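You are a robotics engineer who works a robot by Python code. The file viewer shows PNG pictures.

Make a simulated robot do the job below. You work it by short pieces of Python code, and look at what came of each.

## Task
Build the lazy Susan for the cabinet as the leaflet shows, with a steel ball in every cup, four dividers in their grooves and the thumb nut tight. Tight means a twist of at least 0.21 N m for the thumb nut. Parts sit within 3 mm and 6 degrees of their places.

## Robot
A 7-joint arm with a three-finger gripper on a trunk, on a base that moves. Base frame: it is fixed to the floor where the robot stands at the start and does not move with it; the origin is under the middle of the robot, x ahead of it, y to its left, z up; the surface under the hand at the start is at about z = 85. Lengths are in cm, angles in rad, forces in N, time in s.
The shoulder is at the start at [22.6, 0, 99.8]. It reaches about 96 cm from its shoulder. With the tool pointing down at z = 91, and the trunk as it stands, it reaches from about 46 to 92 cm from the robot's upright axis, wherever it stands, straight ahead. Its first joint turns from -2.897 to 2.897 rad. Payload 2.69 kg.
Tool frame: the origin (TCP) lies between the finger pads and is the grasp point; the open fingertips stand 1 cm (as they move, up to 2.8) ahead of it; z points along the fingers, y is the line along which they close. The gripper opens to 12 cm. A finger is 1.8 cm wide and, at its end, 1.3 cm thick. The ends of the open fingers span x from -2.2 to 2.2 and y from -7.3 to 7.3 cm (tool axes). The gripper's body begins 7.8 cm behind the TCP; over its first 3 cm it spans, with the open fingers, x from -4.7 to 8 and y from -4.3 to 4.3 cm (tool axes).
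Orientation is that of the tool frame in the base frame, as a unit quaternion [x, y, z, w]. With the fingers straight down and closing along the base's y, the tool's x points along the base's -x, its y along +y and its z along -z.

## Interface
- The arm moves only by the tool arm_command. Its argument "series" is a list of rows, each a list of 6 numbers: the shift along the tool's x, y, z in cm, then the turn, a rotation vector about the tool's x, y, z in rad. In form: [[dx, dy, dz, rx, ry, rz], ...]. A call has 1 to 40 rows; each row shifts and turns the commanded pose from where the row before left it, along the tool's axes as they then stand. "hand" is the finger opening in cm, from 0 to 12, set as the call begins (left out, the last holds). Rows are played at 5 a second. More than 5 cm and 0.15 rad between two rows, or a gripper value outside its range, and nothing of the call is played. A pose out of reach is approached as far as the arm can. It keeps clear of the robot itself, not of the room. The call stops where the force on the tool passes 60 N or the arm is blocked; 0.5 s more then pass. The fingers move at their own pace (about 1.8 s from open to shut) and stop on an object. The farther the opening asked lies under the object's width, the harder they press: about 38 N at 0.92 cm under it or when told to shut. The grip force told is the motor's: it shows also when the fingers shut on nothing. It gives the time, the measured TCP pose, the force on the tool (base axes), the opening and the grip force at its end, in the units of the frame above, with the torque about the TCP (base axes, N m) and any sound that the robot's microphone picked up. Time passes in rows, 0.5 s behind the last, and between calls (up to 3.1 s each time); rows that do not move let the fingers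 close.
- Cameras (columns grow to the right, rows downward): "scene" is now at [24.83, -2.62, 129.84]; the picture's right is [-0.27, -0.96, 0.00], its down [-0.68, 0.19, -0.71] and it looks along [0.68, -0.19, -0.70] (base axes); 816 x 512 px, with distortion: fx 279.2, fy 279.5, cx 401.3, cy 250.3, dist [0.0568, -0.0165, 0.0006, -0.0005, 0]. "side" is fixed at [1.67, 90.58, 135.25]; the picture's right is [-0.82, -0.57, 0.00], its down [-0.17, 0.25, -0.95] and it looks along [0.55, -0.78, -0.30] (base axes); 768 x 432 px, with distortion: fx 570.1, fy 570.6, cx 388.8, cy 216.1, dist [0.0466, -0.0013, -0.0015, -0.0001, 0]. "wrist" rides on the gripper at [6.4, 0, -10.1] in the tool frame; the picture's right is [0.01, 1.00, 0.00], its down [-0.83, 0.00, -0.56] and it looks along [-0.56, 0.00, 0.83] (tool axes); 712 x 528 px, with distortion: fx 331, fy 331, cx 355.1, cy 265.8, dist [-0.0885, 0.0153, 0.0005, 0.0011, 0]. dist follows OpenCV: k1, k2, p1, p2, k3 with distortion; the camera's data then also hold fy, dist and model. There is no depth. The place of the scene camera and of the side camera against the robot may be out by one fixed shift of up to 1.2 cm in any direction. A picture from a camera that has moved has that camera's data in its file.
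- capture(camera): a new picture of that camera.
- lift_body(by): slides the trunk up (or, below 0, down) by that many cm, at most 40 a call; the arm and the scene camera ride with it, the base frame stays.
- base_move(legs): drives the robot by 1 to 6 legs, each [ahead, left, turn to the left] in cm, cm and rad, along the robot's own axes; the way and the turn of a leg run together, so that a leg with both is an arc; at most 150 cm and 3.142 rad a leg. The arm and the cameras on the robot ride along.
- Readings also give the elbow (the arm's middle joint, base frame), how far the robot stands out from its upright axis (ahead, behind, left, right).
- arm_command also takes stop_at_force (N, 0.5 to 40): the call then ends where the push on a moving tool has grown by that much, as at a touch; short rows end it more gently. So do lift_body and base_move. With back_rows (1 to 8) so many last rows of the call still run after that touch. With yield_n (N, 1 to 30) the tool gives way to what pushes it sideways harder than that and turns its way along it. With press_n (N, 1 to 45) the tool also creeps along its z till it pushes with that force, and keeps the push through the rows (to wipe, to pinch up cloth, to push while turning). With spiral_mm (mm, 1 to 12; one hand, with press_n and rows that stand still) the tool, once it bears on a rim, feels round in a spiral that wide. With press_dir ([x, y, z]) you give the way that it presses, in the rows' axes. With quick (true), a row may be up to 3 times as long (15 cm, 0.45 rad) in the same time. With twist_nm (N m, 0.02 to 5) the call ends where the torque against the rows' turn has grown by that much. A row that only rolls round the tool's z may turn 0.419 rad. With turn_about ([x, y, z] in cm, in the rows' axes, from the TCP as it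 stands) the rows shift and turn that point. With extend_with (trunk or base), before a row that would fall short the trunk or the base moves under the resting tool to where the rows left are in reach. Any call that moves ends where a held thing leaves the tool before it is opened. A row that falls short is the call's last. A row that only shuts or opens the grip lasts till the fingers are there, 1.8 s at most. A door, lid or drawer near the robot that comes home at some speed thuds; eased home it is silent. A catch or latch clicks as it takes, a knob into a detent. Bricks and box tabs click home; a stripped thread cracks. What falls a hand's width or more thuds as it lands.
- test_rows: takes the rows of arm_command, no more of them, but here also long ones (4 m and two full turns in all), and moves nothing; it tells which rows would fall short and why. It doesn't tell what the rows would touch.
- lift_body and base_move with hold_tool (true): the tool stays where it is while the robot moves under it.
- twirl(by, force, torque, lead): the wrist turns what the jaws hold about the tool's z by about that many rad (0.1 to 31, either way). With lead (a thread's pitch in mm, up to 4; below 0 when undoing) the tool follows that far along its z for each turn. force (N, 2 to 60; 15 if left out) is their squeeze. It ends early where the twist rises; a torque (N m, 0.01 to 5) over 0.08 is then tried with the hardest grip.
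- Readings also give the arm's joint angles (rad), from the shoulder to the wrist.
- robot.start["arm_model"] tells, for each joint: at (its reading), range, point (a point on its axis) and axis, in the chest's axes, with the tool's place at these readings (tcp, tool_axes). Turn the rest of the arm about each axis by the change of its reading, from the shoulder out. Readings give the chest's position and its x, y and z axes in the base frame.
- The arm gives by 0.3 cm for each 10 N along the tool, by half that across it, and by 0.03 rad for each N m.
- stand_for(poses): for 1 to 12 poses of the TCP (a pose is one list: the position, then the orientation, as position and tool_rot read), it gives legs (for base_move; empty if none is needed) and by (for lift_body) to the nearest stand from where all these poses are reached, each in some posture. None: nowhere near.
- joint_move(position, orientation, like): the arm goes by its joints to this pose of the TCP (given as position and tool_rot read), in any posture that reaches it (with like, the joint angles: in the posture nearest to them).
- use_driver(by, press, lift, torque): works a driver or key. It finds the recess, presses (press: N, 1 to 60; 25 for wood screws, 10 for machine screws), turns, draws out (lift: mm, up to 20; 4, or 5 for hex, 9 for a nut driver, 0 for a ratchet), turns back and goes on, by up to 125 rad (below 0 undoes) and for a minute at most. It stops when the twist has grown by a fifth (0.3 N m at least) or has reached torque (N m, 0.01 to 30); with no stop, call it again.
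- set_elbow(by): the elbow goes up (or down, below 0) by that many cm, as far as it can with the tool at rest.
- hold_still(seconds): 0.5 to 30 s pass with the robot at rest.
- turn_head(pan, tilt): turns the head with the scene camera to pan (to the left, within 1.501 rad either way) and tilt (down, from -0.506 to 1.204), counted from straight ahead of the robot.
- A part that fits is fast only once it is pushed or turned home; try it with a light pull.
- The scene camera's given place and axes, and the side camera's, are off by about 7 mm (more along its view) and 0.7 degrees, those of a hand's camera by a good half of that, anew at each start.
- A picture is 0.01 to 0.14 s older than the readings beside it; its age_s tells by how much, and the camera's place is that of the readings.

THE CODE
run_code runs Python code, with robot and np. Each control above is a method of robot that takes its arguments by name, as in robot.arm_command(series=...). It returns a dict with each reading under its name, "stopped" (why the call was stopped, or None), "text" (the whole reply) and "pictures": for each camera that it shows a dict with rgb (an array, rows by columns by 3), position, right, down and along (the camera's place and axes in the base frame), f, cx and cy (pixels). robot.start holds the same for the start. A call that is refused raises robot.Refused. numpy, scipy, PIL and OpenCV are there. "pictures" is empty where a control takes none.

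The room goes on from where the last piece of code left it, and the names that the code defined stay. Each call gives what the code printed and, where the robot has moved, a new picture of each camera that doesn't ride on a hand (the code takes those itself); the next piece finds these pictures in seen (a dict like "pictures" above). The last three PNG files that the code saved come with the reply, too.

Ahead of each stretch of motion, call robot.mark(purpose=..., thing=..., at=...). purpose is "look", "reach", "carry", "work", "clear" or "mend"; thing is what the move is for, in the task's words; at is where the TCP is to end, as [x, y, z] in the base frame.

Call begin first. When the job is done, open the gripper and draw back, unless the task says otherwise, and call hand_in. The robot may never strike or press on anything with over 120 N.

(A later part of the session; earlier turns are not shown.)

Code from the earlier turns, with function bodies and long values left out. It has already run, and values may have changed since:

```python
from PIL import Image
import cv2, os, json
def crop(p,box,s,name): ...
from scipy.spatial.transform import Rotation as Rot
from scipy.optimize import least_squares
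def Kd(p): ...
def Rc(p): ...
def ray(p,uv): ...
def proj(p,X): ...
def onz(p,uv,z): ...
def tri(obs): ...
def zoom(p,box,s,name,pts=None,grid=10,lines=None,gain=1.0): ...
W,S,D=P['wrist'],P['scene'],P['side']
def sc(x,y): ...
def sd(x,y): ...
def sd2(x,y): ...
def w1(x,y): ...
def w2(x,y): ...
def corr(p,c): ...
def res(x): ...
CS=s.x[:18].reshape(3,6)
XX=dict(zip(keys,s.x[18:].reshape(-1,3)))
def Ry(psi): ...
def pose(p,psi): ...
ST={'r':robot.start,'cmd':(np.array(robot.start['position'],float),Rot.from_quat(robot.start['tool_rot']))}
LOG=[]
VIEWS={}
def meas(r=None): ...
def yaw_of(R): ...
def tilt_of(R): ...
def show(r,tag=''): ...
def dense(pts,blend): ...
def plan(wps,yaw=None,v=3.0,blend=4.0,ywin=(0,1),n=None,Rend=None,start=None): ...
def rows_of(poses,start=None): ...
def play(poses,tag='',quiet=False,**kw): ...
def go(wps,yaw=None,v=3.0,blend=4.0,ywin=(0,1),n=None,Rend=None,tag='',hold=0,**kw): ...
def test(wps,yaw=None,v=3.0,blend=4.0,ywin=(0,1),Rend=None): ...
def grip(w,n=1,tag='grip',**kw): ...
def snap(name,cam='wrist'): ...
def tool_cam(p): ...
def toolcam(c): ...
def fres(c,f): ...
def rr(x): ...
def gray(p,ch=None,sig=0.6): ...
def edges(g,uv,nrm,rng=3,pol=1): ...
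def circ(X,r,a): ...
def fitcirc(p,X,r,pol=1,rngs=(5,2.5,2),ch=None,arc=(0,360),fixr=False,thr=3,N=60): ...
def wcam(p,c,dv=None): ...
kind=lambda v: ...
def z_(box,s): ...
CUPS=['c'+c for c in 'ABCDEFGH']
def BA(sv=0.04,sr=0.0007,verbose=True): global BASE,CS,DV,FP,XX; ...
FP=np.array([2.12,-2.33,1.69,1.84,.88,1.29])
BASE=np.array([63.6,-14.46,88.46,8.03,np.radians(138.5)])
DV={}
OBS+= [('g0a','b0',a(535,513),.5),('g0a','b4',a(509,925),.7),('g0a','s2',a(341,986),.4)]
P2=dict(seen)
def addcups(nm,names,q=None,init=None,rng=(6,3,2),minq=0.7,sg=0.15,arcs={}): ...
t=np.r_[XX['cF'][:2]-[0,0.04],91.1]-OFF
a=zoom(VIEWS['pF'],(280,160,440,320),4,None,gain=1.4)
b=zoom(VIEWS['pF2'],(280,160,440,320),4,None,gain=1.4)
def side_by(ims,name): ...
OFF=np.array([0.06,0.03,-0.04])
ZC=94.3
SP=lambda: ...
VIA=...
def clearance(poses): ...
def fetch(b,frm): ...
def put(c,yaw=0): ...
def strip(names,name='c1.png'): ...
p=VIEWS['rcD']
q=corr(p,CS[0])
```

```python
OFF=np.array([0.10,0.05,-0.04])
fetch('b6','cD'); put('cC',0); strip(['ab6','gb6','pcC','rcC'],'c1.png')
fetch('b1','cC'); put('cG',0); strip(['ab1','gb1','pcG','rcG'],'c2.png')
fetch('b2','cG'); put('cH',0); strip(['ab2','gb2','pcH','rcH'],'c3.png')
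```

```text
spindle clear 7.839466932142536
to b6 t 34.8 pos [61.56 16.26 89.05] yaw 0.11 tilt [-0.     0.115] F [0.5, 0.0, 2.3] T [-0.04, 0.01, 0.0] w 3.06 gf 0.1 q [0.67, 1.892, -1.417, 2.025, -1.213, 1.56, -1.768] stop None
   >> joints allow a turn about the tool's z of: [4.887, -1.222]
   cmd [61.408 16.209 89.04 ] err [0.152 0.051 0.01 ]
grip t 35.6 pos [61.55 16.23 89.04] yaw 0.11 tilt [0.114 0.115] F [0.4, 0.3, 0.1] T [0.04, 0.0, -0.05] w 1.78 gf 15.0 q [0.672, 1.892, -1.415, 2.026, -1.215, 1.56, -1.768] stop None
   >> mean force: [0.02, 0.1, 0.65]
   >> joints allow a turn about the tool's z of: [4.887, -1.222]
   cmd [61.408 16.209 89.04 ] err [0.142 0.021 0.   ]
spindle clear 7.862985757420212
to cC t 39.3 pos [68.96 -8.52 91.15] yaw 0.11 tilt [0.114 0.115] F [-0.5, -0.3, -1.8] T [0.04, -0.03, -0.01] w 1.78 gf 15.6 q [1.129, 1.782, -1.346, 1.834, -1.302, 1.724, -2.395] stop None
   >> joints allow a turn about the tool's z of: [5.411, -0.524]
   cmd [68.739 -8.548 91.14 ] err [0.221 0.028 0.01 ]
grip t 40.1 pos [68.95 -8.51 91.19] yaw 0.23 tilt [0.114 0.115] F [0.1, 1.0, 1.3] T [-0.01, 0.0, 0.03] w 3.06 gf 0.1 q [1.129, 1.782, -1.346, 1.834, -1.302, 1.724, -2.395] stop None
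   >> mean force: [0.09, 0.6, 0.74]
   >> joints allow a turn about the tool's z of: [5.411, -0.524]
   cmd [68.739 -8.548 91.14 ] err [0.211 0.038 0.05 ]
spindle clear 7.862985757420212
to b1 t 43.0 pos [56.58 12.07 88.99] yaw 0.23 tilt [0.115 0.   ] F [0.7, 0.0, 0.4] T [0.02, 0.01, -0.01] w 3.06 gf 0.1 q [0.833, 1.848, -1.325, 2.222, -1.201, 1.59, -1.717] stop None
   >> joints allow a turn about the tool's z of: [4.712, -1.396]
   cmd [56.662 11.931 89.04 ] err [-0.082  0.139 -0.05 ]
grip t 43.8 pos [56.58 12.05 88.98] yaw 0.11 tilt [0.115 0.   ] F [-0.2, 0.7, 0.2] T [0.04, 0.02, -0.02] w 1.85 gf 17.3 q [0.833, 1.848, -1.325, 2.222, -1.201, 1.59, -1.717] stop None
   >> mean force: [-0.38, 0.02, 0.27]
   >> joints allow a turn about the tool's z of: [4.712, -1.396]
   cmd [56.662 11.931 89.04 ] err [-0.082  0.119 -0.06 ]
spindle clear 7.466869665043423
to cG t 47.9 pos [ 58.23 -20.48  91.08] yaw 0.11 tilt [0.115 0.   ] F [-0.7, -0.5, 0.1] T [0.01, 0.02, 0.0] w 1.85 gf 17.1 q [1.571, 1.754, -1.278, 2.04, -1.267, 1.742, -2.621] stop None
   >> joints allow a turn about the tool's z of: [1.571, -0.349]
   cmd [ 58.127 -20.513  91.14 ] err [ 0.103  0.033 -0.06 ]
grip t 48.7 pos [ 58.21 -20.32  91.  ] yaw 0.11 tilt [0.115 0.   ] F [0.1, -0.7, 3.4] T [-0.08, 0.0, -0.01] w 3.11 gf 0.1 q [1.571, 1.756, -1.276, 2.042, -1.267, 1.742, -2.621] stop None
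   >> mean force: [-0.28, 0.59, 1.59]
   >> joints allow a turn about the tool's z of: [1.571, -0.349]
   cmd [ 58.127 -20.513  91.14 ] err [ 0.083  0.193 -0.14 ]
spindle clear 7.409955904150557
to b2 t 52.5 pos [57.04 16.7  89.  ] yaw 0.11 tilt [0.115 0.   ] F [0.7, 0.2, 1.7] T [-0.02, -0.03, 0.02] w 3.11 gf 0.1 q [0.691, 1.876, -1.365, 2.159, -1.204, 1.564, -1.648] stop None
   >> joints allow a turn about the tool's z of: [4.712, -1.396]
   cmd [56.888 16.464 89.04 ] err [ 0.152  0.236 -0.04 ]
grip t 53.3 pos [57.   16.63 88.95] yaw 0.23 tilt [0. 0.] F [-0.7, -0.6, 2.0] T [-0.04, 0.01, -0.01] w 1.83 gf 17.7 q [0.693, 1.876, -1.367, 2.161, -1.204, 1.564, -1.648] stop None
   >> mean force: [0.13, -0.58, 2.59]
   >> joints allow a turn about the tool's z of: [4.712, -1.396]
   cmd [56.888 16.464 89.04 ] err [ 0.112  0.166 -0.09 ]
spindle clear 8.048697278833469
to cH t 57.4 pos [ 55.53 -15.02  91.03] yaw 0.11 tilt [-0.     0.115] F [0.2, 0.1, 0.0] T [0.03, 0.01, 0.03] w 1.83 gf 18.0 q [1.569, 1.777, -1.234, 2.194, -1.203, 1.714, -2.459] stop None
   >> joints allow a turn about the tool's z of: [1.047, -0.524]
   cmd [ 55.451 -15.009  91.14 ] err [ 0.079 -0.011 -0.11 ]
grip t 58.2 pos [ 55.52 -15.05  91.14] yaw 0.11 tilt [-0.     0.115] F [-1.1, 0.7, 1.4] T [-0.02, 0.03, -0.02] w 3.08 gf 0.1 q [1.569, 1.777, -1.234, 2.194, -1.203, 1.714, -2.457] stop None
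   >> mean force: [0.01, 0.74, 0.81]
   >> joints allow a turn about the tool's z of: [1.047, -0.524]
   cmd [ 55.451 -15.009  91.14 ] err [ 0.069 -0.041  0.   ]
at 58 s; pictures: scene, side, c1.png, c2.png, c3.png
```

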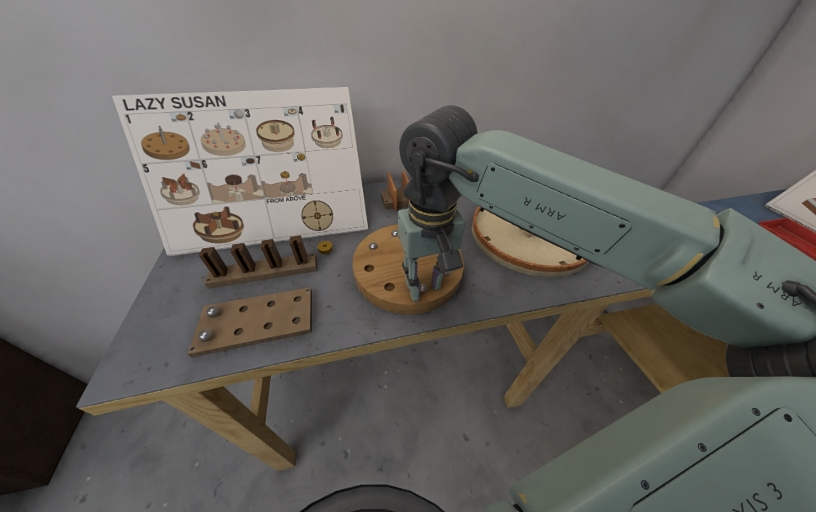

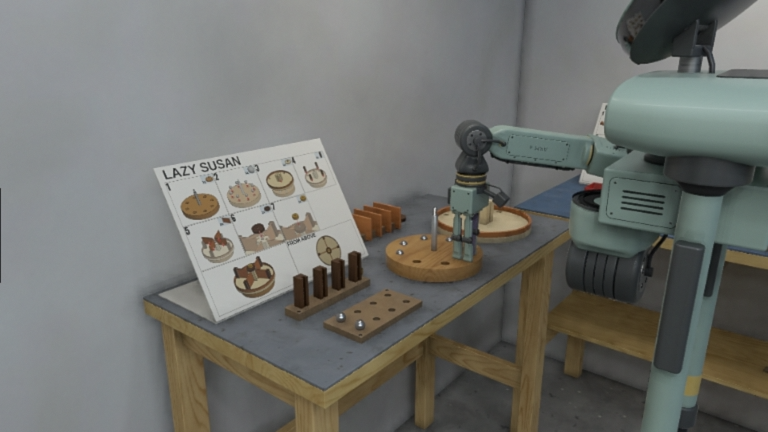

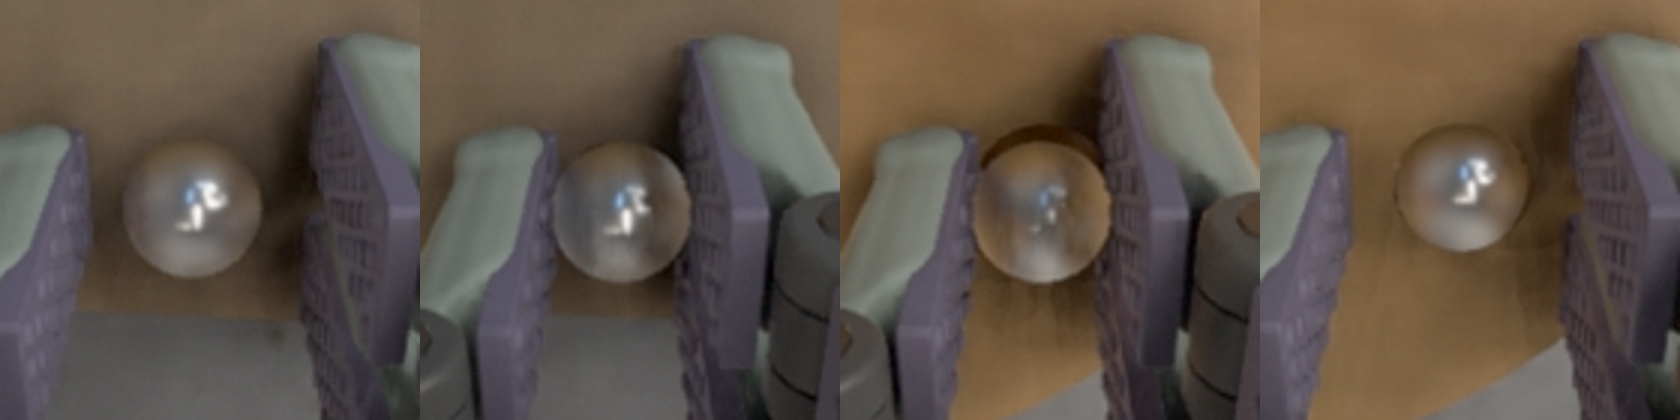

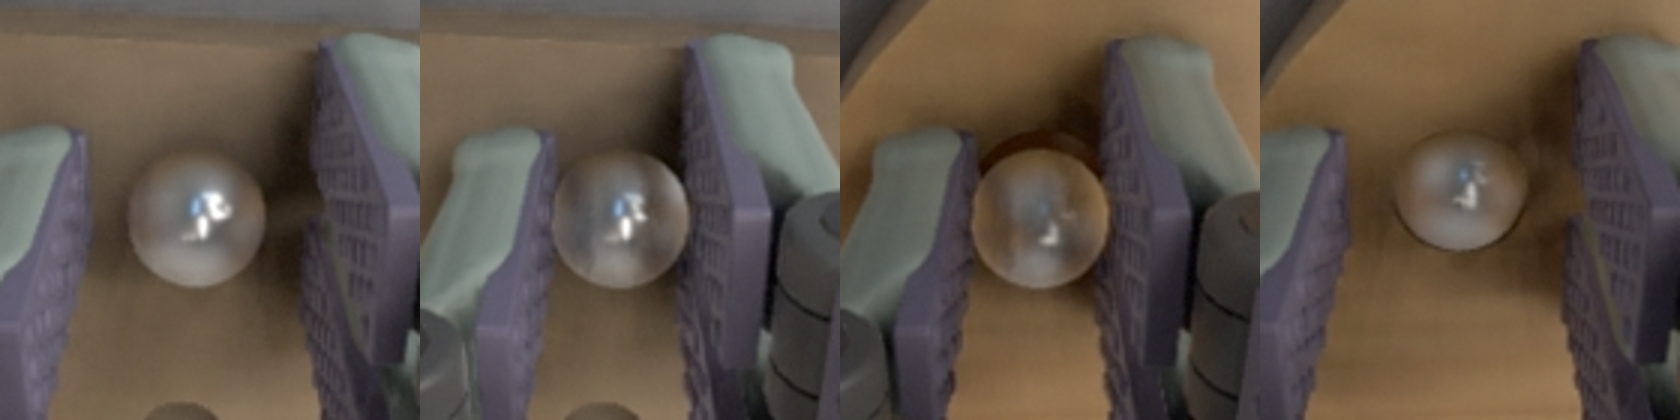

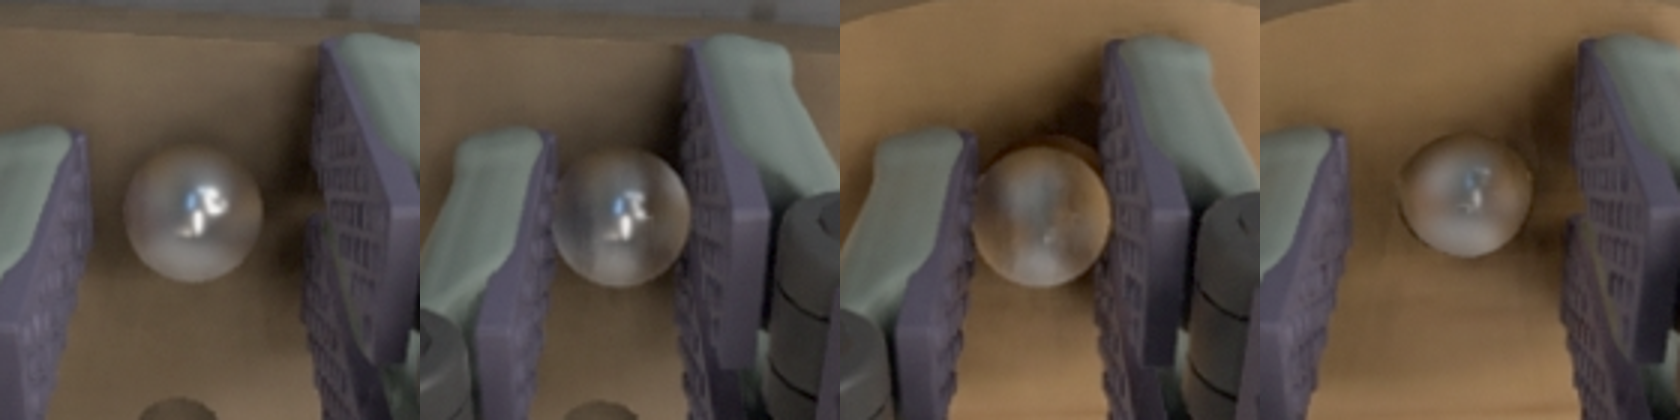

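```python
OFF=np.array([0.08,0.09,-0.10])
fetch('b3','cH'); OFF=np.array([0.10,0.02,-0.08]); put('cA',0); strip(['ab3','gb3','pcA','rcA'],'c1.png')
OFF=np.array([0.10,0.12,-0.10])
fetch('b7','cA'); OFF=np.array([0.12,0.02,-0.06]); put('cB',0); strip(['ab7','gb7','pcB','rcB'],'c2.png')
p=VIEWS['rcB']; q=corr(p,CS[0]); zoom(p,(0,0,712,528),2,'c3.png',grid=50,lines=[proj(q,circ(XX[k],.97,np.linspace(0,6.3,40))) for k in CUPS])
```

```text
spindle clear 8.062463764937892
to b3 t 62.1 pos [57.01 21.02 89.16] yaw 0.11 tilt [-0.     0.115] F [0.3, 0.8, 1.1] T [0.01, -0.02, 0.0] w 3.08 gf 0.1 q [0.559, 1.901, -1.4, 2.087, -1.201, 1.55, -1.592] stop None
   >> joints allow a turn about the tool's z of: [4.712, -1.396]
   cmd [57.142 20.951 89.1  ] err [-0.132  0.069  0.06 ]
grip t 63.1 pos [57.01 21.02 89.15] yaw 0.11 tilt [-0.     0.115] F [0.7, 0.0, 0.2] T [0.01, 0.01, 0.0] w 1.87 gf 18.3 q [0.559, 1.901, -1.4, 2.087, -1.201, 1.548, -1.592] stop None
   >> mean force: [-0.2, 0.17, -0.23]
   >> joints allow a turn about the tool's z of: [4.712, -1.396]
   cmd [57.142 20.951 89.1  ] err [-0.132  0.069  0.05 ]
spindle clear 8.031633694967622
to cA t 67.0 pos [57.52 -9.21 91.17] yaw 0.11 tilt [-0.     0.115] F [-0.5, -0.4, -0.1] T [0.03, 0.0, 0.01] w 1.87 gf 18.1 q [1.401, 1.785, -1.237, 2.196, -1.197, 1.705, -2.288] stop None
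   >> joints allow a turn about the tool's z of: [1.222, -0.698]
   cmd [57.45  -9.195 91.18 ] err [ 0.07  -0.015 -0.01 ]
grip t 67.8 pos [57.51 -9.19 91.21] yaw 0.11 tilt [-0.     0.115] F [0.2, -0.4, 1.1] T [-0.02, 0.03, -0.03] w 3.16 gf 0.0 q [1.401, 1.785, -1.236, 2.196, -1.196, 1.705, -2.288] stop None
   >> mean force: [0.18, 0.42, 0.56]
   >> joints allow a turn about the tool's z of: [1.222, -0.698]
   cmd [57.45  -9.195 91.18 ] err [0.06  0.005 0.03 ]
spindle clear 8.031633694967622
to b7 t 71.4 pos [61.54 20.6  89.02] yaw 0.11 tilt [-0.     0.115] F [-1.1, -0.1, 0.1] T [-0.01, -0.05, 0.0] w 3.16 gf 0.2 q [0.539, 1.869, -1.424, 1.96, -1.239, 1.587, -1.7] stop None
   >> joints allow a turn about the tool's z of: [4.712, -1.396]
   cmd [61.63  20.686 89.1  ] err [-0.09  -0.086 -0.08 ]
grip t 72.2 pos [61.53 20.6  89.01] yaw 0.11 tilt [-0.     0.115] F [0.6, 0.4, -0.2] T [0.01, 0.0, -0.03] w 1.83 gf 17.4 q [0.539, 1.868, -1.424, 1.96, -1.239, 1.587, -1.7] stop None
   >> mean force: [0.06, 0.1, -0.07]
   >> joints allow a turn about the tool's z of: [4.712, -1.396]
   cmd [61.63  20.686 89.1  ] err [-0.1   -0.086 -0.09 ]
spindle clear 7.944409193564568
to cB t 75.9 pos [62.91 -6.38 91.07] yaw 0.11 tilt [-0.     0.115] F [0.3, 0.7, -0.8] T [-0.01, -0.01, 0.01] w 1.83 gf 17.4 q [1.22, 1.777, -1.285, 2.049, -1.253, 1.721, -2.262] stop None
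   >> joints allow a turn about the tool's z of: [1.92, -0.698]
   cmd [62.935 -6.519 91.16 ] err [-0.025  0.139 -0.09 ]
grip t 76.7 pos [62.9  -6.37 91.11] yaw 0.11 tilt [-0.     0.115] F [-0.3, 1.2, 1.6] T [-0.01, 0.07, -0.01] w 3.1 gf 0.1 q [1.22, 1.777, -1.285, 2.049, -1.251, 1.721, -2.262] stop None
   >> mean force: [-0.03, 0.32, 0.63]
   >> joints allow a turn about the tool's z of: [1.92, -0.698]
   cmd [62.935 -6.519 91.16 ] err [-0.035  0.149 -0.05 ]
at 77 s; pictures: scene, side, c1.png, c2.png, c3.png
```

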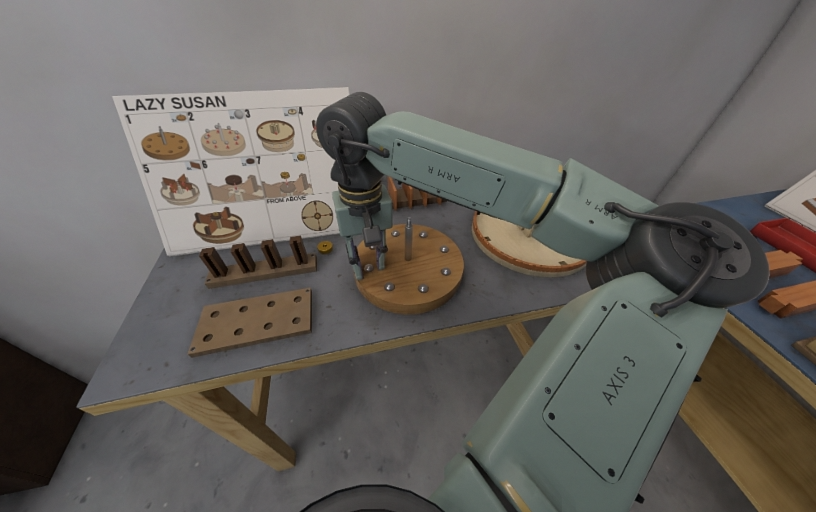

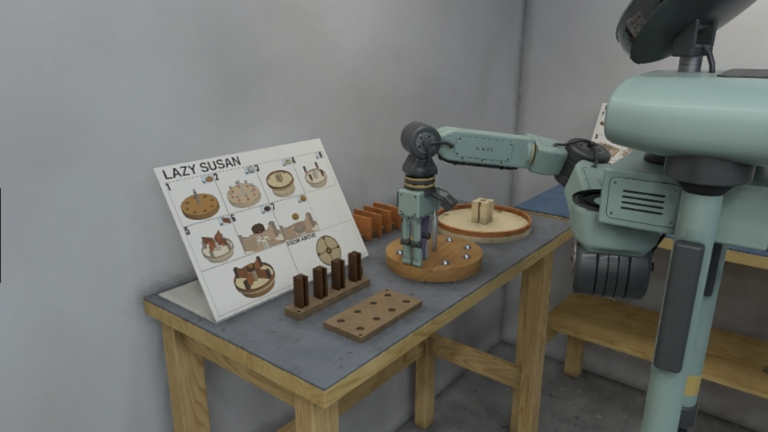

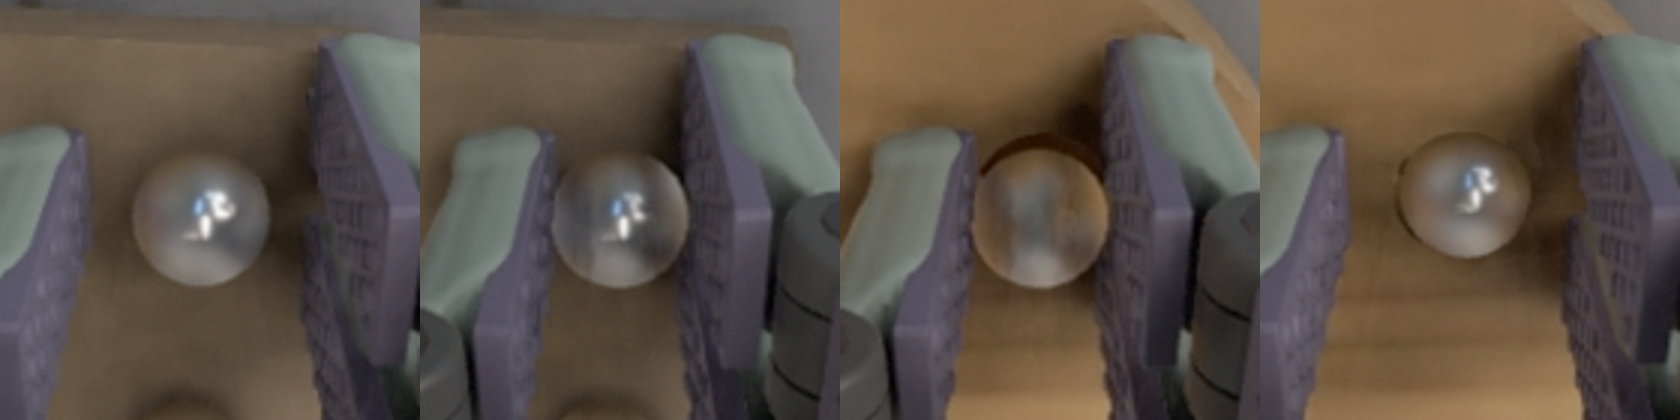

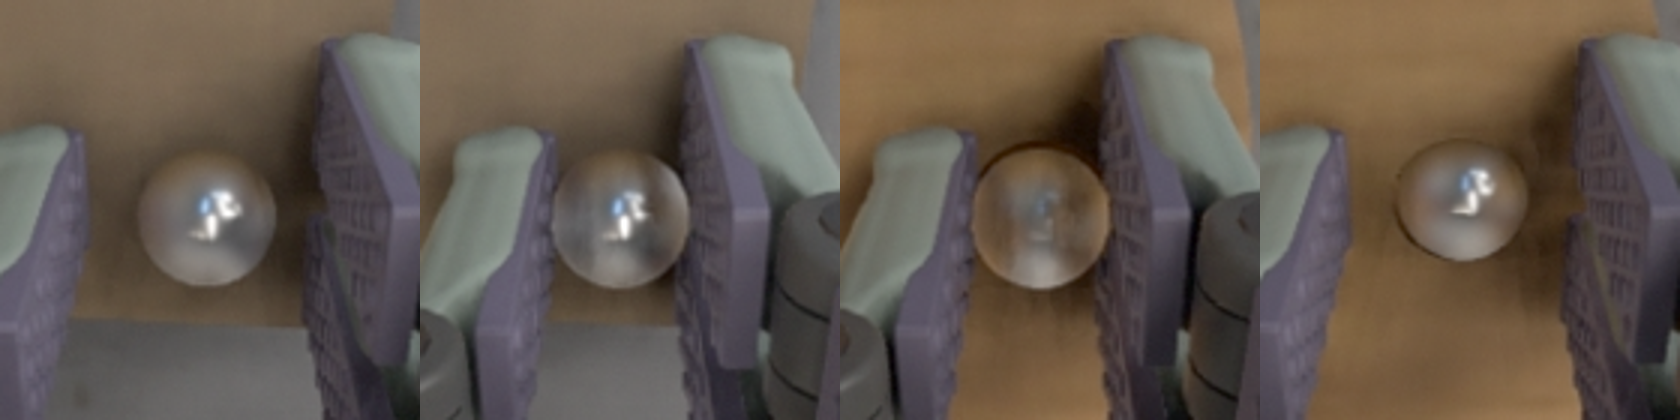

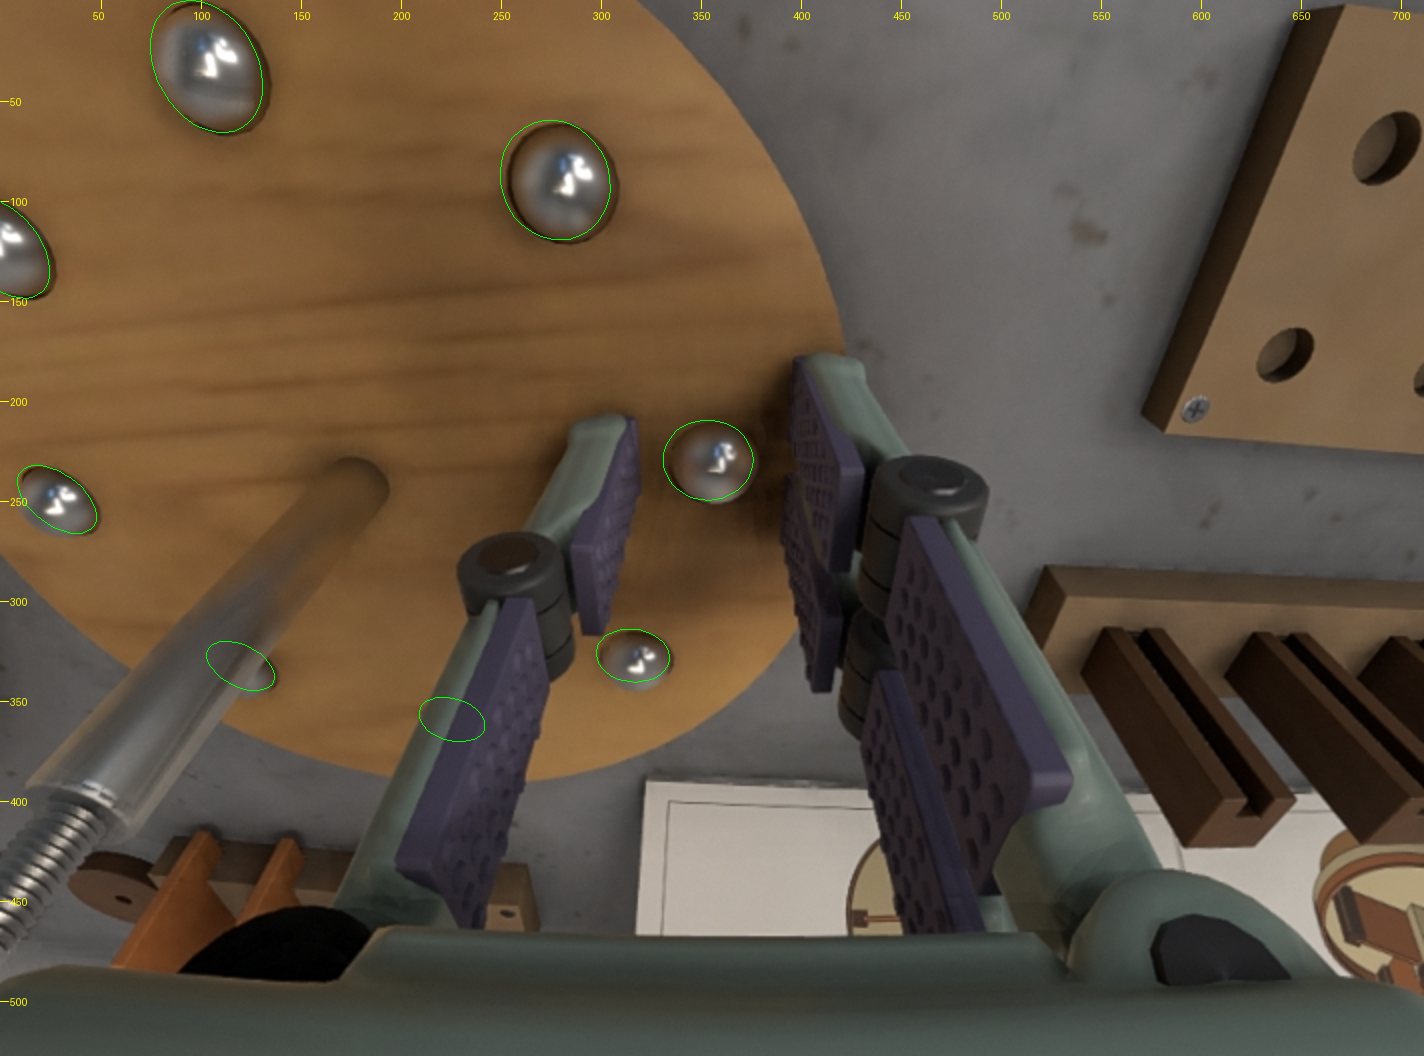

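```python
import io, contextlib
order=['cF','cE','cD','cC','cG','cH','cA','cB']
def inimg(q,X,m=25):
    Xc=(X-q['position'])@Rc(q)
    if Xc[2]<3 or np.hypot(*Xc[:2])/Xc[2]>1.6: return False
    u=proj(q,X); return m<u[0]<712-m and m<u[1]<455
n0=len(OBS)
def try_cups(nm,names):
    q=corr(VIEWS[nm],CS[0]); out=[]
    for k in names:
        if not inimg(q,XX[k]): continue
        o=fitcirc(q,XX[k],0.985,rngs=(6,3,1.5))
        if o and o[2]>0.8 and abs(o[1]-0.98)<0.035 and np.linalg.norm(o[0]-XX[k])<0.35:
            OBS.append((nm,k,proj(q,o[0]),0.2 if o[2]>0.95 else 0.4)); out.append((k,np.round((o[0]-XX[k])[:2],2).tolist(),round(o[1],3),round(o[2],2)))
    print(nm,out)
for i,c in enumerate(order):
    nm='pF2' if c=='cF' else 'r'+c
    try_cups(nm,[k for k in CUPS if k!=c])
border=['b0','b4','b5','b6','b1','b2','b3','b7']
for i,b in enumerate(border):
    try_cups('g0a' if b=='b0' else 'a'+b,CUPS)
zoom(VIEWS['rcG'],(0,0,712,528),2,'c1.png',grid=50)
zoom(VIEWS['ab6'],(0,0,712,528),2,'c2.png',grid=50)
```

```text
pF2 [('cG', [0.01, -0.07], np.float64(0.984), np.float64(1.0))]
rcE [('cC', [0.0, 0.08], np.float64(0.985), np.float64(1.0)), ('cF', [-0.05, 0.01], np.float64(0.997), np.float64(1.0))]
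rcD [('cC', [-0.07, 0.05], np.float64(0.991), np.float64(0.98))]
rcC [('cB', [-0.03, 0.01], np.float64(0.979), np.float64(1.0))]
rcG [('cA', [-0.11, -0.02], np.float64(0.976), np.float64(1.0)), ('cB', [-0.14, -0.03], np.float64(0.969), np.float64(1.0)), ('cH', [-0.11, -0.0], np.float64(0.98), np.float64(1.0))]
rcH []
rcA []
rcB [('cA', [0.06, 0.13], np.float64(0.993), np.float64(1.0))]
g0a [('cB', [-0.09, 0.03], np.float64(0.97), np.float64(1.0)), ('cC', [-0.11, 0.04], np.float64(0.965), np.float64(1.0)), ('cD', [-0.13, 0.05], np.float64(0.957), np.float64(1.0))]
ab4 [('cB', [0.06, 0.05], np.float64(0.979), np.float64(1.0)), ('cC', [0.08, 0.02], np.float64(0.974), np.float64(1.0))]
ab5 []
ab6 []
ab1 []
ab2 []
ab3 []
ab7 []
at 77 s; pictures: c1.png, c2.png
```

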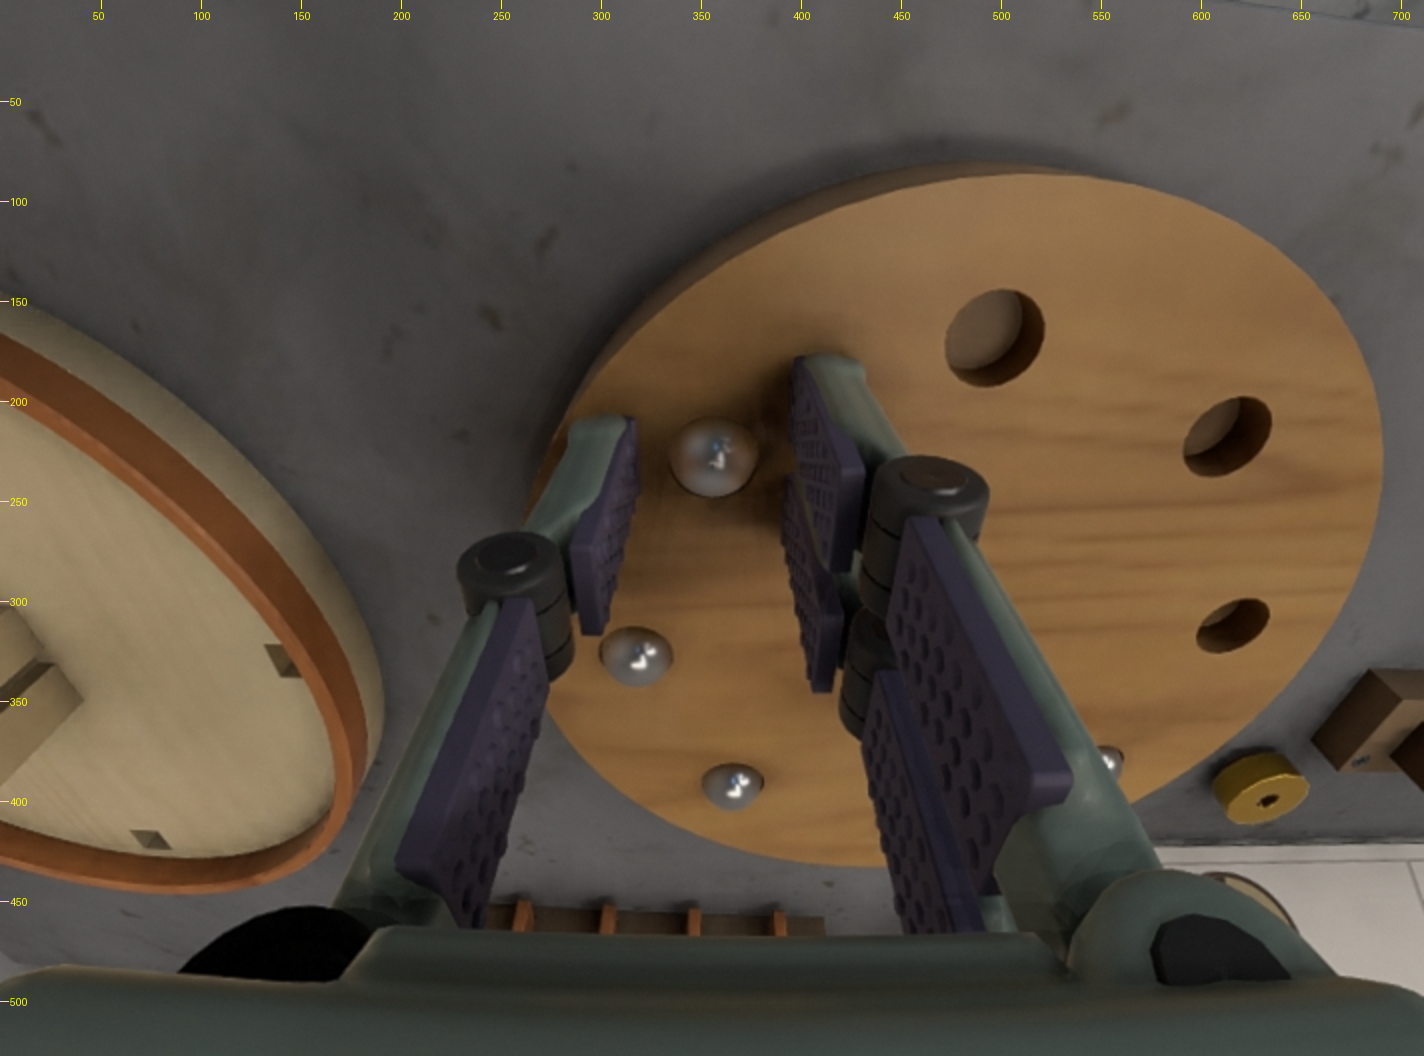

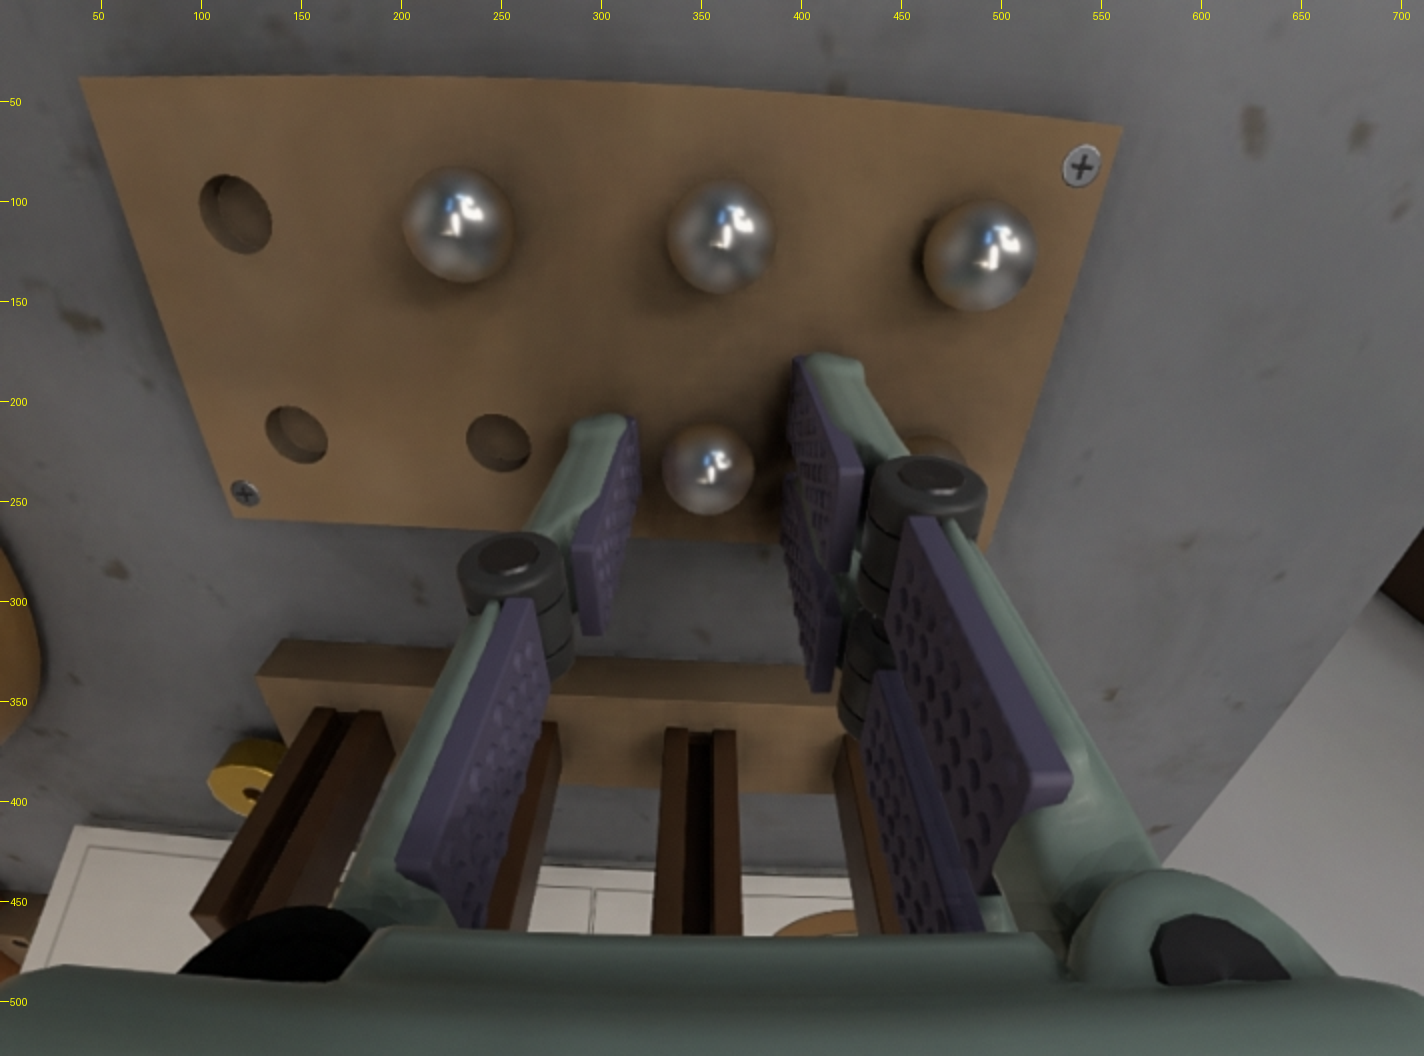

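```python
GM=np.zeros((528,712),np.uint8)
cv2.fillPoly(GM,[np.array([[275,203],[340,200],[338,262],[322,325],[290,345],[240,470],[160,470],[222,275],[255,262]],np.int32),np.array([[372,170],[440,170],[470,225],[505,235],[510,290],[590,430],[712,470],[712,528],[0,528],[0,470],[100,445],[440,455],[372,345]],np.int32)],1)
def unmasked(uv):
    u=np.clip(np.round(uv).astype(int),0,[711,527]); return GM[u[:,1],u[:,0]]==0
EOBS={}
def rim_edges(nm,Rr=11.0):
    q=wcam(VIEWS[nm],CS[0],DV.get(nm)); g=gray(q,[1,0,-1]); g2=gray(q,[.6,.4,0]); X=BASE[:3].copy()
    a=np.radians(np.arange(0,360,2.)); Q=circ(X,Rr,a); ok=np.array([inimg(q,x,8) for x in Q]); a=a[ok]
    if len(a)<15: return
    r=Rr
    for rng in (6,3,1.5):
        uv=proj(q,circ(X,r,a)); tg=proj(q,circ(X,r,a+0.002))-uv; n=np.c_[tg[:,1],-tg[:,0]]; n/=np.linalg.norm(n,axis=1)[:,None]
        n*=np.sign(np.sum(n*(proj(q,circ(X,r*1.01,a))-uv),1))[:,None]
        e,st=edges(g2,uv,n,rng,-1); ok=(st>4)&unmasked(uv)
        if ok.sum()<15: return
        Q=onz(q,e[ok],X[2])[:,:2]; sc_=np.linalg.norm(onz(q,e[ok]+n[ok],X[2])[:,:2]-Q,axis=1)
        f=lambda x:np.r_[(np.linalg.norm(Q-x[:2],axis=1)-x[2])/sc_,(x[2]-Rr)/0.1*.3,(x[:2]-BASE[:2])/0.15*.3]
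        s=least_squares(f,[X[0],X[1],r],loss='cauchy',f_scale=0.3); X[:2]=s.x[:2]; r=s.x[2]
    good=abs(s.fun[:-3])<0.5; print(nm,X-BASE[:3],round(r,3),good.sum(),len(good))
    if good.sum()>20: EOBS[nm]=(e[ok][good],sc_[good])
for nm in ['w0','h0','g0a','hF','pF2','rcE','rcD','rcC','rcG','rcH','rcA','rcB','ab4']: rim_edges(nm)
# dimples
for i,b in enumerate(border):
    nm='g0a' if b=='b0' else 'a'+b; q=corr(VIEWS[nm],CS[0]); out=[]
    for k in border[:i]:
        X=np.r_[XX[k][:2],XX['s1'][2]]; XX.setdefault('d'+k,X)
        if inimg(q,X) and unmasked(proj(q,circ(X,0.75,np.linspace(0,6.3,12)))).all():
            o=fitcirc(q,X,0.72,rngs=(6,3,1.5),thr=1.5)
            if o and o[2]>0.8: OBS.append((nm,'d'+k,proj(q,o[0]),0.25)); out.append((k,np.round((o[0]-X)[:2],2).tolist(),round(float(o[1]),3)))
    print(nm,out)
```

```text
w0 [0.009 0.002 0.   ] 10.999 124 128
h0 [-0.001  0.004  0.   ] 10.986 105 107
g0a [-0.044  0.005  0.   ] 10.984 52 53
hF [-0.019 -0.01   0.   ] 10.972 50 50
pF2 [ 0.016 -0.089  0.   ] 10.98 46 46
rcE [-0.036  0.048  0.   ] 11.047 49 49
rcD [-0.129  0.016  0.   ] 11.064 54 54
rcC [-0.051  0.045  0.   ] 10.926 47 48
rcG [-0.136  0.002  0.   ] 10.945 124 124
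rcH [-0.132  0.079  0.   ] 10.935 123 124
rcA [-0.103 -0.019  0.   ] 10.92 111 113
rcB [0.05  0.114 0.   ] 10.995 58 58
ab4 [ 0.017 -0.035  0.   ] 11.082 63 65
g0a []
ab4 [('b0', [0.03, 0.11], 0.696)]
ab5 [('b0', [-0.07, 0.01], 0.693)]
ab6 [('b0', [-0.12, 0.14], 0.69), ('b4', [-0.18, 0.15], 0.69), ('b5', [-0.16, 0.11], 0.69)]
ab1 [('b5', [-0.15, -0.05], 0.685)]
ab2 [('b0', [-0.17, 0.15], 0.692), ('b4', [-0.22, 0.16], 0.687), ('b6', [-0.22, 0.1], 0.691), ('b1', [-0.17, 0.14], 0.691)]
ab3 [('b0', [-0.19, -0.09], 0.694), ('b4', [-0.23, -0.08], 0.693), ('b5', [-0.2, -0.09], 0.691), ('b1', [-0.19, -0.08], 0.692)]
ab7 [('b4', [-0.35, 0.23], 0.69), ('b5', [-0.33, 0.2], 0.689), ('b1', [-0.3, 0.21], 0.69), ('b2', [-0.29, 0.14], 0.69), ('b3', [-0.3, 0.07], 0.688)]
at 77 s; pictures: none, as the robot has not moved
```

```python
RB=11.0
def BA(sv=0.06,sr=0.001,verbose=True):
    global CS,XX,DV,FP,BASE,RB
    ks=sorted({o[1] for o in OBS}); vs=sorted({o[0] for o in OBS}|set(EOBS),key=list(VIEWS).index); wv=[v for v in vs if kind(v)==0]
    free=[k for k in ks if k not in CUPS]
    by={v:[o for o in OBS if o[0]==v] for v in vs}
    NE={v:np.c_[cv2.undistortPointsIter(EOBS[v][0].reshape(-1,1,2),*Kd(W),None,None,(3,50,1e-9)).reshape(-1,2),np.ones(len(EOBS[v][0]))] for v in EOBS}
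    def unpack(x):
        cs=x[:18].reshape(3,6); f=x[18:24]; B=x[24:29]; rb=x[29]; X=dict(zip(free,x[30:30+3*len(free)].reshape(-1,3))); dv=dict(zip(wv,x[30+3*len(free):].reshape(-1,6)))
        for i,k in enumerate(CUPS): an=B[4]-i*np.pi/4; X[k]=np.array([B[0]+B[3]*np.cos(an),B[1]+B[3]*np.sin(an),B[2]])
        return cs,f,B,rb,X,dv
    def res(x):
        cs,f,B,rb,X,dv=unpack(x); r=[]
        for v in vs:
            q=wcam(VIEWS[v],cs[kind(v)],dv.get(v)); o=by[v]
            if o: r.append(((proj(q,np.array([X[t[1]] for t in o]))-np.array([t[2] for t in o]))/np.array([t[3] for t in o])[:,None]).ravel())
            if v in EOBS:
                d=NE[v]@Rc(q).T; Q=q['position']+d*((B[2]-q['position'][2])/d[:,2])[:,None]
                r.append((np.linalg.norm(Q[:,:2]-B[:2],axis=1)-rb)/EOBS[v][1]/0.7)
        r+=[fres(cs[0],f),cs[0,:3]/0.25,cs[0,3:]/0.005,cs[1:,:3].ravel()/0.9,cs[1:,3:].ravel()/0.008]
        zb=np.array([X['b%d'%i][2] for i in range(8)]); r.append((zb-zb.mean())/0.01)
        r.append([(X['s1'][2]-X['s2'][2])/0.01,(X['s3'][2]-X['s4'][2])/0.01]); r.append((X['tip'][:2]-B[:2])/0.02)
        for k in free:
            if k.startswith('db'): r.append((X[k]-np.r_[X[k[1:]][:2],X['s1'][2]-0.02])/0.02)
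        for v in wv: r+=[dv[v][:3]/sv,dv[v][3:]/sr]
        return np.concatenate([np.ravel(t) for t in r])
    x0=np.r_[CS.ravel(),FP,BASE,RB,np.array([XX[k] for k in free]).ravel(),np.array([DV.get(v,np.zeros(6)) for v in wv]).ravel()]
    s=least_squares(res,x0,loss='soft_l1',f_scale=2,x_scale='jac',max_nfev=10)
    CS,FP,BASE,RB,X,DV=unpack(s.x); XX.update(X)
    print('cost',s.cost,'n',len(s.fun)); print('CS',CS[:,:3],np.degrees(CS[:,3:])); print('FP',FP,'cam in tool',toolcam(CS[0])['position']); print('BASE',BASE[:4],np.degrees(BASE[4]),RB)
    for v in wv:
        tt,Rt=tcp_of(v); p=VIEWS[v]
        print('%5s'%v,tt,'dv',DV[v][:3],np.degrees(DV[v][3:]),'-read',tt-p['tool'][0],'-cmd',tt-p['cmd'][0],np.degrees((Rt*p['cmd'][1].inv()).as_rotvec()))
    return s
def tcp_of(v):
    q=wcam(VIEWS[v],CS[0],DV.get(v)); tc=toolcam(CS[0]); Rt=Rc(q)@Rc(tc).T; return q['position']-Rt@tc['position'],Rot.from_matrix(Rt)
import time; t0=time.time(); s=BA(); print(time.time()-t0)
print([l[2]['robot x, y, heading'] for l in LOG[::3]])
print(np.array([l[2]['chest position'] for l in LOG[::3]]))
print(seen['scene']['position'],seen['scene']['along']-S['along'])
```

```text
cost 266.7379037791136 n 1431
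CS [[ 0.042  0.029 -0.056]
 [-0.571 -0.524  1.698]
 [-0.501  0.231  0.066]] [[ 0.222 -0.49   0.05 ]
 [ 0.239  0.148 -0.247]
 [ 0.036 -0.075 -0.18 ]]
FP [ 2.232 -2.3    1.701  1.864  0.881  1.293] cam in tool [  6.407   0.042 -10.263]
BASE [ 63.529 -14.439  88.715   7.999] 138.42294433935328 11.00129455265489
   w0 [ 55.722  13.481 110.67 ] dv [-0.009 -0.056  0.013] [-0.026  0.013 -0.01 ] -read [-0.008  0.011  0.05 ] -cmd [-0.008  0.011  0.05 ] [ 0.008 -0.046 -0.004]
   h0 [56.582  7.592 95.977] dv [-0.078  0.09   0.001] [0.024 0.017 0.023] -read [-0.058 -0.018  0.047] -cmd [ 0.032  0.032 -0.023] [-0.016 -0.038  0.013]
  g0a [56.55   7.477 89.067] dv [ 0.059 -0.005  0.011] [0.004 0.001 0.026] -read [ 0.03  -0.093 -0.033] -cmd [ 0.007  0.028 -0.033] [-0.036 -0.059  0.019]
   hF [ 64.243 -22.572  92.28 ] dv [ 0.006 -0.002 -0.032] [ 0.009 -0.    -0.022] -read [-0.037 -0.022 -0.05 ] -cmd [ 0.083  0.029 -0.05 ] [-0.035  0.069  0.041]
  pF2 [ 63.949 -22.508  91.158] dv [-0.009  0.045 -0.007] [ 0.056  0.016 -0.045] -read [-0.101 -0.028  0.038] -cmd [ 0.018 -0.015  0.008] [-0.03  -0.028 -0.119]
  ab4 [61.039  7.323 89.101] dv [-0.042 -0.03   0.001] [ 0.002  0.055 -0.065] -read [-0.091  0.073  0.061] -cmd [0.052 0.102 0.061] [-0.05  -0.12  -0.138]
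  rcE [ 69.444 -19.789  91.213] dv [ 0.006 -0.004 -0.022] [-0.072 -0.007  0.022] -read [-0.156 -0.029  0.023] -cmd [-0.011  0.028  0.073] [-0.167 -0.054 -0.136]
  ab5 [61.281 11.732 89.043] dv [0.057 0.001 0.   ] [ 0.001 -0.001  0.001] -read [ 0.021 -0.088  0.113] -cmd [0.086 0.006 0.003] [-0.137 -0.019 -0.13 ]
  rcD [ 71.449 -13.937  91.224] dv [ 0.021  0.    -0.007] [ 0.037 -0.1   -0.033] -read [-0.101 -0.127  0.144] -cmd [0.024 0.081 0.084] [ 0.037  0.012 -0.101]
  ab6 [61.461 16.35  89.062] dv [ 0.081 -0.055  0.081] [-0.034 -0.005  0.035] -read [-0.099  0.09   0.012] -cmd [0.053 0.142 0.022] [0.048 0.166 0.218]
  rcC [68.818 -8.503 91.135] dv [0.032 0.003 0.05 ] [-0.06  -0.017  0.022] -read [-0.132  0.007 -0.055] -cmd [ 0.079  0.045 -0.005] [0.019 0.116 0.198]
  ab1 [56.656 12.007 88.965] dv [0.056 0.037 0.047] [ 0.006 -0.004  0.011] -read [ 0.076 -0.063 -0.025] -cmd [-0.006  0.076 -0.075] [0.055 0.11  0.198]
  rcG [ 58.062 -20.436  91.142] dv [ 0.044 -0.004  0.019] [ 0.025 -0.131 -0.121] -read [-0.148 -0.116  0.142] -cmd [-0.064  0.077  0.002] [ 0.003 -0.067  0.079]
  ab2 [56.882 16.584 89.054] dv [ 0.1   -0.086  0.039] [-0.031 -0.035  0.037] -read [-0.158 -0.116  0.054] -cmd [-0.006  0.12   0.014] [-0.062  0.014  0.17 ]
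  rcH [ 55.338 -14.973  91.146] dv [ 0.023 -0.035  0.04 ] [-0.093 -0.094 -0.145] -read [-0.182  0.077  0.006] -cmd [-0.112  0.035  0.006] [-0.022 -0.064  0.022]
  ab3 [57.029 20.884 89.142] dv [0.166 0.051 0.012] [-0.01  -0.002  0.013] -read [ 0.019 -0.136 -0.018] -cmd [-0.113 -0.067  0.042] [-0.036  0.091  0.17 ]
  rcA [57.369 -9.203 91.146] dv [0.005 0.004 0.022] [-0.017 -0.122  0.022] -read [-0.141 -0.013 -0.064] -cmd [-0.081 -0.009 -0.034] [-0.016  0.023  0.135]
  ab7 [61.539 20.664 89.094] dv [ 0.261 -0.097  0.111] [-0.001 -0.002  0.002] -read [-0.001  0.064  0.074] -cmd [-0.091 -0.023 -0.006] [-0.063  0.062  0.197]
  rcB [62.834 -6.436 91.178] dv [-0.023 -0.064 -0.01 ] [-0.039  0.049  0.007] -read [-0.066 -0.066  0.068] -cmd [-0.101  0.083  0.018] [0.025 0.069 0.073]
21.056069135665894
[[-0.23, -0.29, -0.001], [-0.23, -0.29, -0.001], [-0.23, -0.29, -0.001], [-0.23, -0.29, -0.001], [-0.23, -0.29, -0.001], [-0.23, -0.29, -0.001], [-0.23, -0.29, -0.001], [-0.23, -0.29, -0.001], [-0.23, -0.29, -0.001], [-0.23, -0.29, -0.001], [-0.23, -0.29, -0.001], [-0.23, -0.29, -0.001]]
[[12.55 -0.07 99.69]
 [12.55 -0.07 99.72]
 [12.64 -0.08 99.84]
 [12.63 -0.08 99.79]
 [12.52 -0.02 99.7 ]
 [12.52 -0.02 99.74]
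 [12.67  0.01 99.87]
 [12.66  0.02 99.84]
 [12.65 -0.02 99.75]
 [12.57  0.04 99.97]
 [12.66  0.01 99.71]
 [12.53 -0.01 99.75]]
[ 24.82  -2.61 129.83] [0. 0. 0.]
at 77 s; pictures: none, as the robot has not moved
```

```python
Sc=corr(VIEWS['S2'],CS[1]); Dc=corr(D,CS[2]); a=z_((465,185),9)
print('hole',tri([(Sc,a(672,211)),(Dc,sd2(920,180))]))
for nm,u,v in [('left',a(538,176),sd2(853,183)),('front',a(642,281),sd2(942,197)),('right',a(807,246),sd2(983,178)),('back',a(692,145),sd2(900,165)),('botfront',a(572,468),sd2(938,325)),('sock1',a(355,162),sd2(697,268)),('sock2',a(963,325),sd2(1015,250))]: print(nm,tri([(Sc,u),(Dc,v)]))
qF=wcam(VIEWS['hF'],CS[0],DV['hF']); qG=wcam(VIEWS['rcG'],CS[0],DV['rcG'])
print('sock1',tri([(Sc,a(355,162)),(qF,(71.5,363.5)),(qG,(75,419))]))
print('sock0 corner',tri([(qF,(138.7,225.3)),(qG,(131.5,321.7))]),tri([(qF,(146.7,247.5)),(qG,(141,338.3))]))
print(onz(Sc,[a(355,162),a(963,325),a(880,698),a(203,480)],87.0))
zoom(VIEWS['rcD'],(0,290,200,500),6,'c1.png'); zoom(VIEWS['hF'],(0,190,220,400),6,'c2.png')
```

```text
hole (array([ 66.229, -44.572,  93.147]), [array([-0., -0.]), array([0., 0.])])
left (array([ 68.438, -42.43 ,  93.114]), [array([-0.1, -0.2]), array([0.1, 0.1])])
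front (array([ 63.954, -42.142,  93.285]), [array([-0.1, -0.2]), array([0.1, 0.1])])
right (array([ 64.216, -46.774,  93.081]), [array([0. , 0.1]), array([-0., -0.])])
back (array([ 68.332, -46.639,  93.119]), [array([0.2, 0.4]), array([-0.3, -0.3])])
botfront (array([ 64.086, -42.669,  87.248]), [array([0., 0.]), array([-0., -0.])])
sock1 (array([ 77.486, -44.614,  87.004]), [array([0. , 0.1]), array([-0.1, -0.1])])
sock2 (array([ 66.459, -55.838,  87.058]), [array([0.1, 0.2]), array([-0.1, -0.1])])
sock1 (array([ 77.436, -44.703,  86.949]), [array([0.4, 0.3]), array([0.2, 0.3]), array([0.7, 1. ])])
sock0 corner (array([ 65.648, -34.545,  86.821]), [array([-0.2, -0. ]), array([ 0.2, -0. ])]) (array([ 67.005, -34.425,  86.932]), [array([0.7, 0.1]), array([-0.7,  0. ])])
[[ 77.534 -44.633  87.   ]
 [ 66.569 -55.934  87.   ]
 [ 55.639 -44.954  87.   ]
 [ 66.357 -33.918  87.   ]]
at 77 s; pictures: c1.png, c2.png
```

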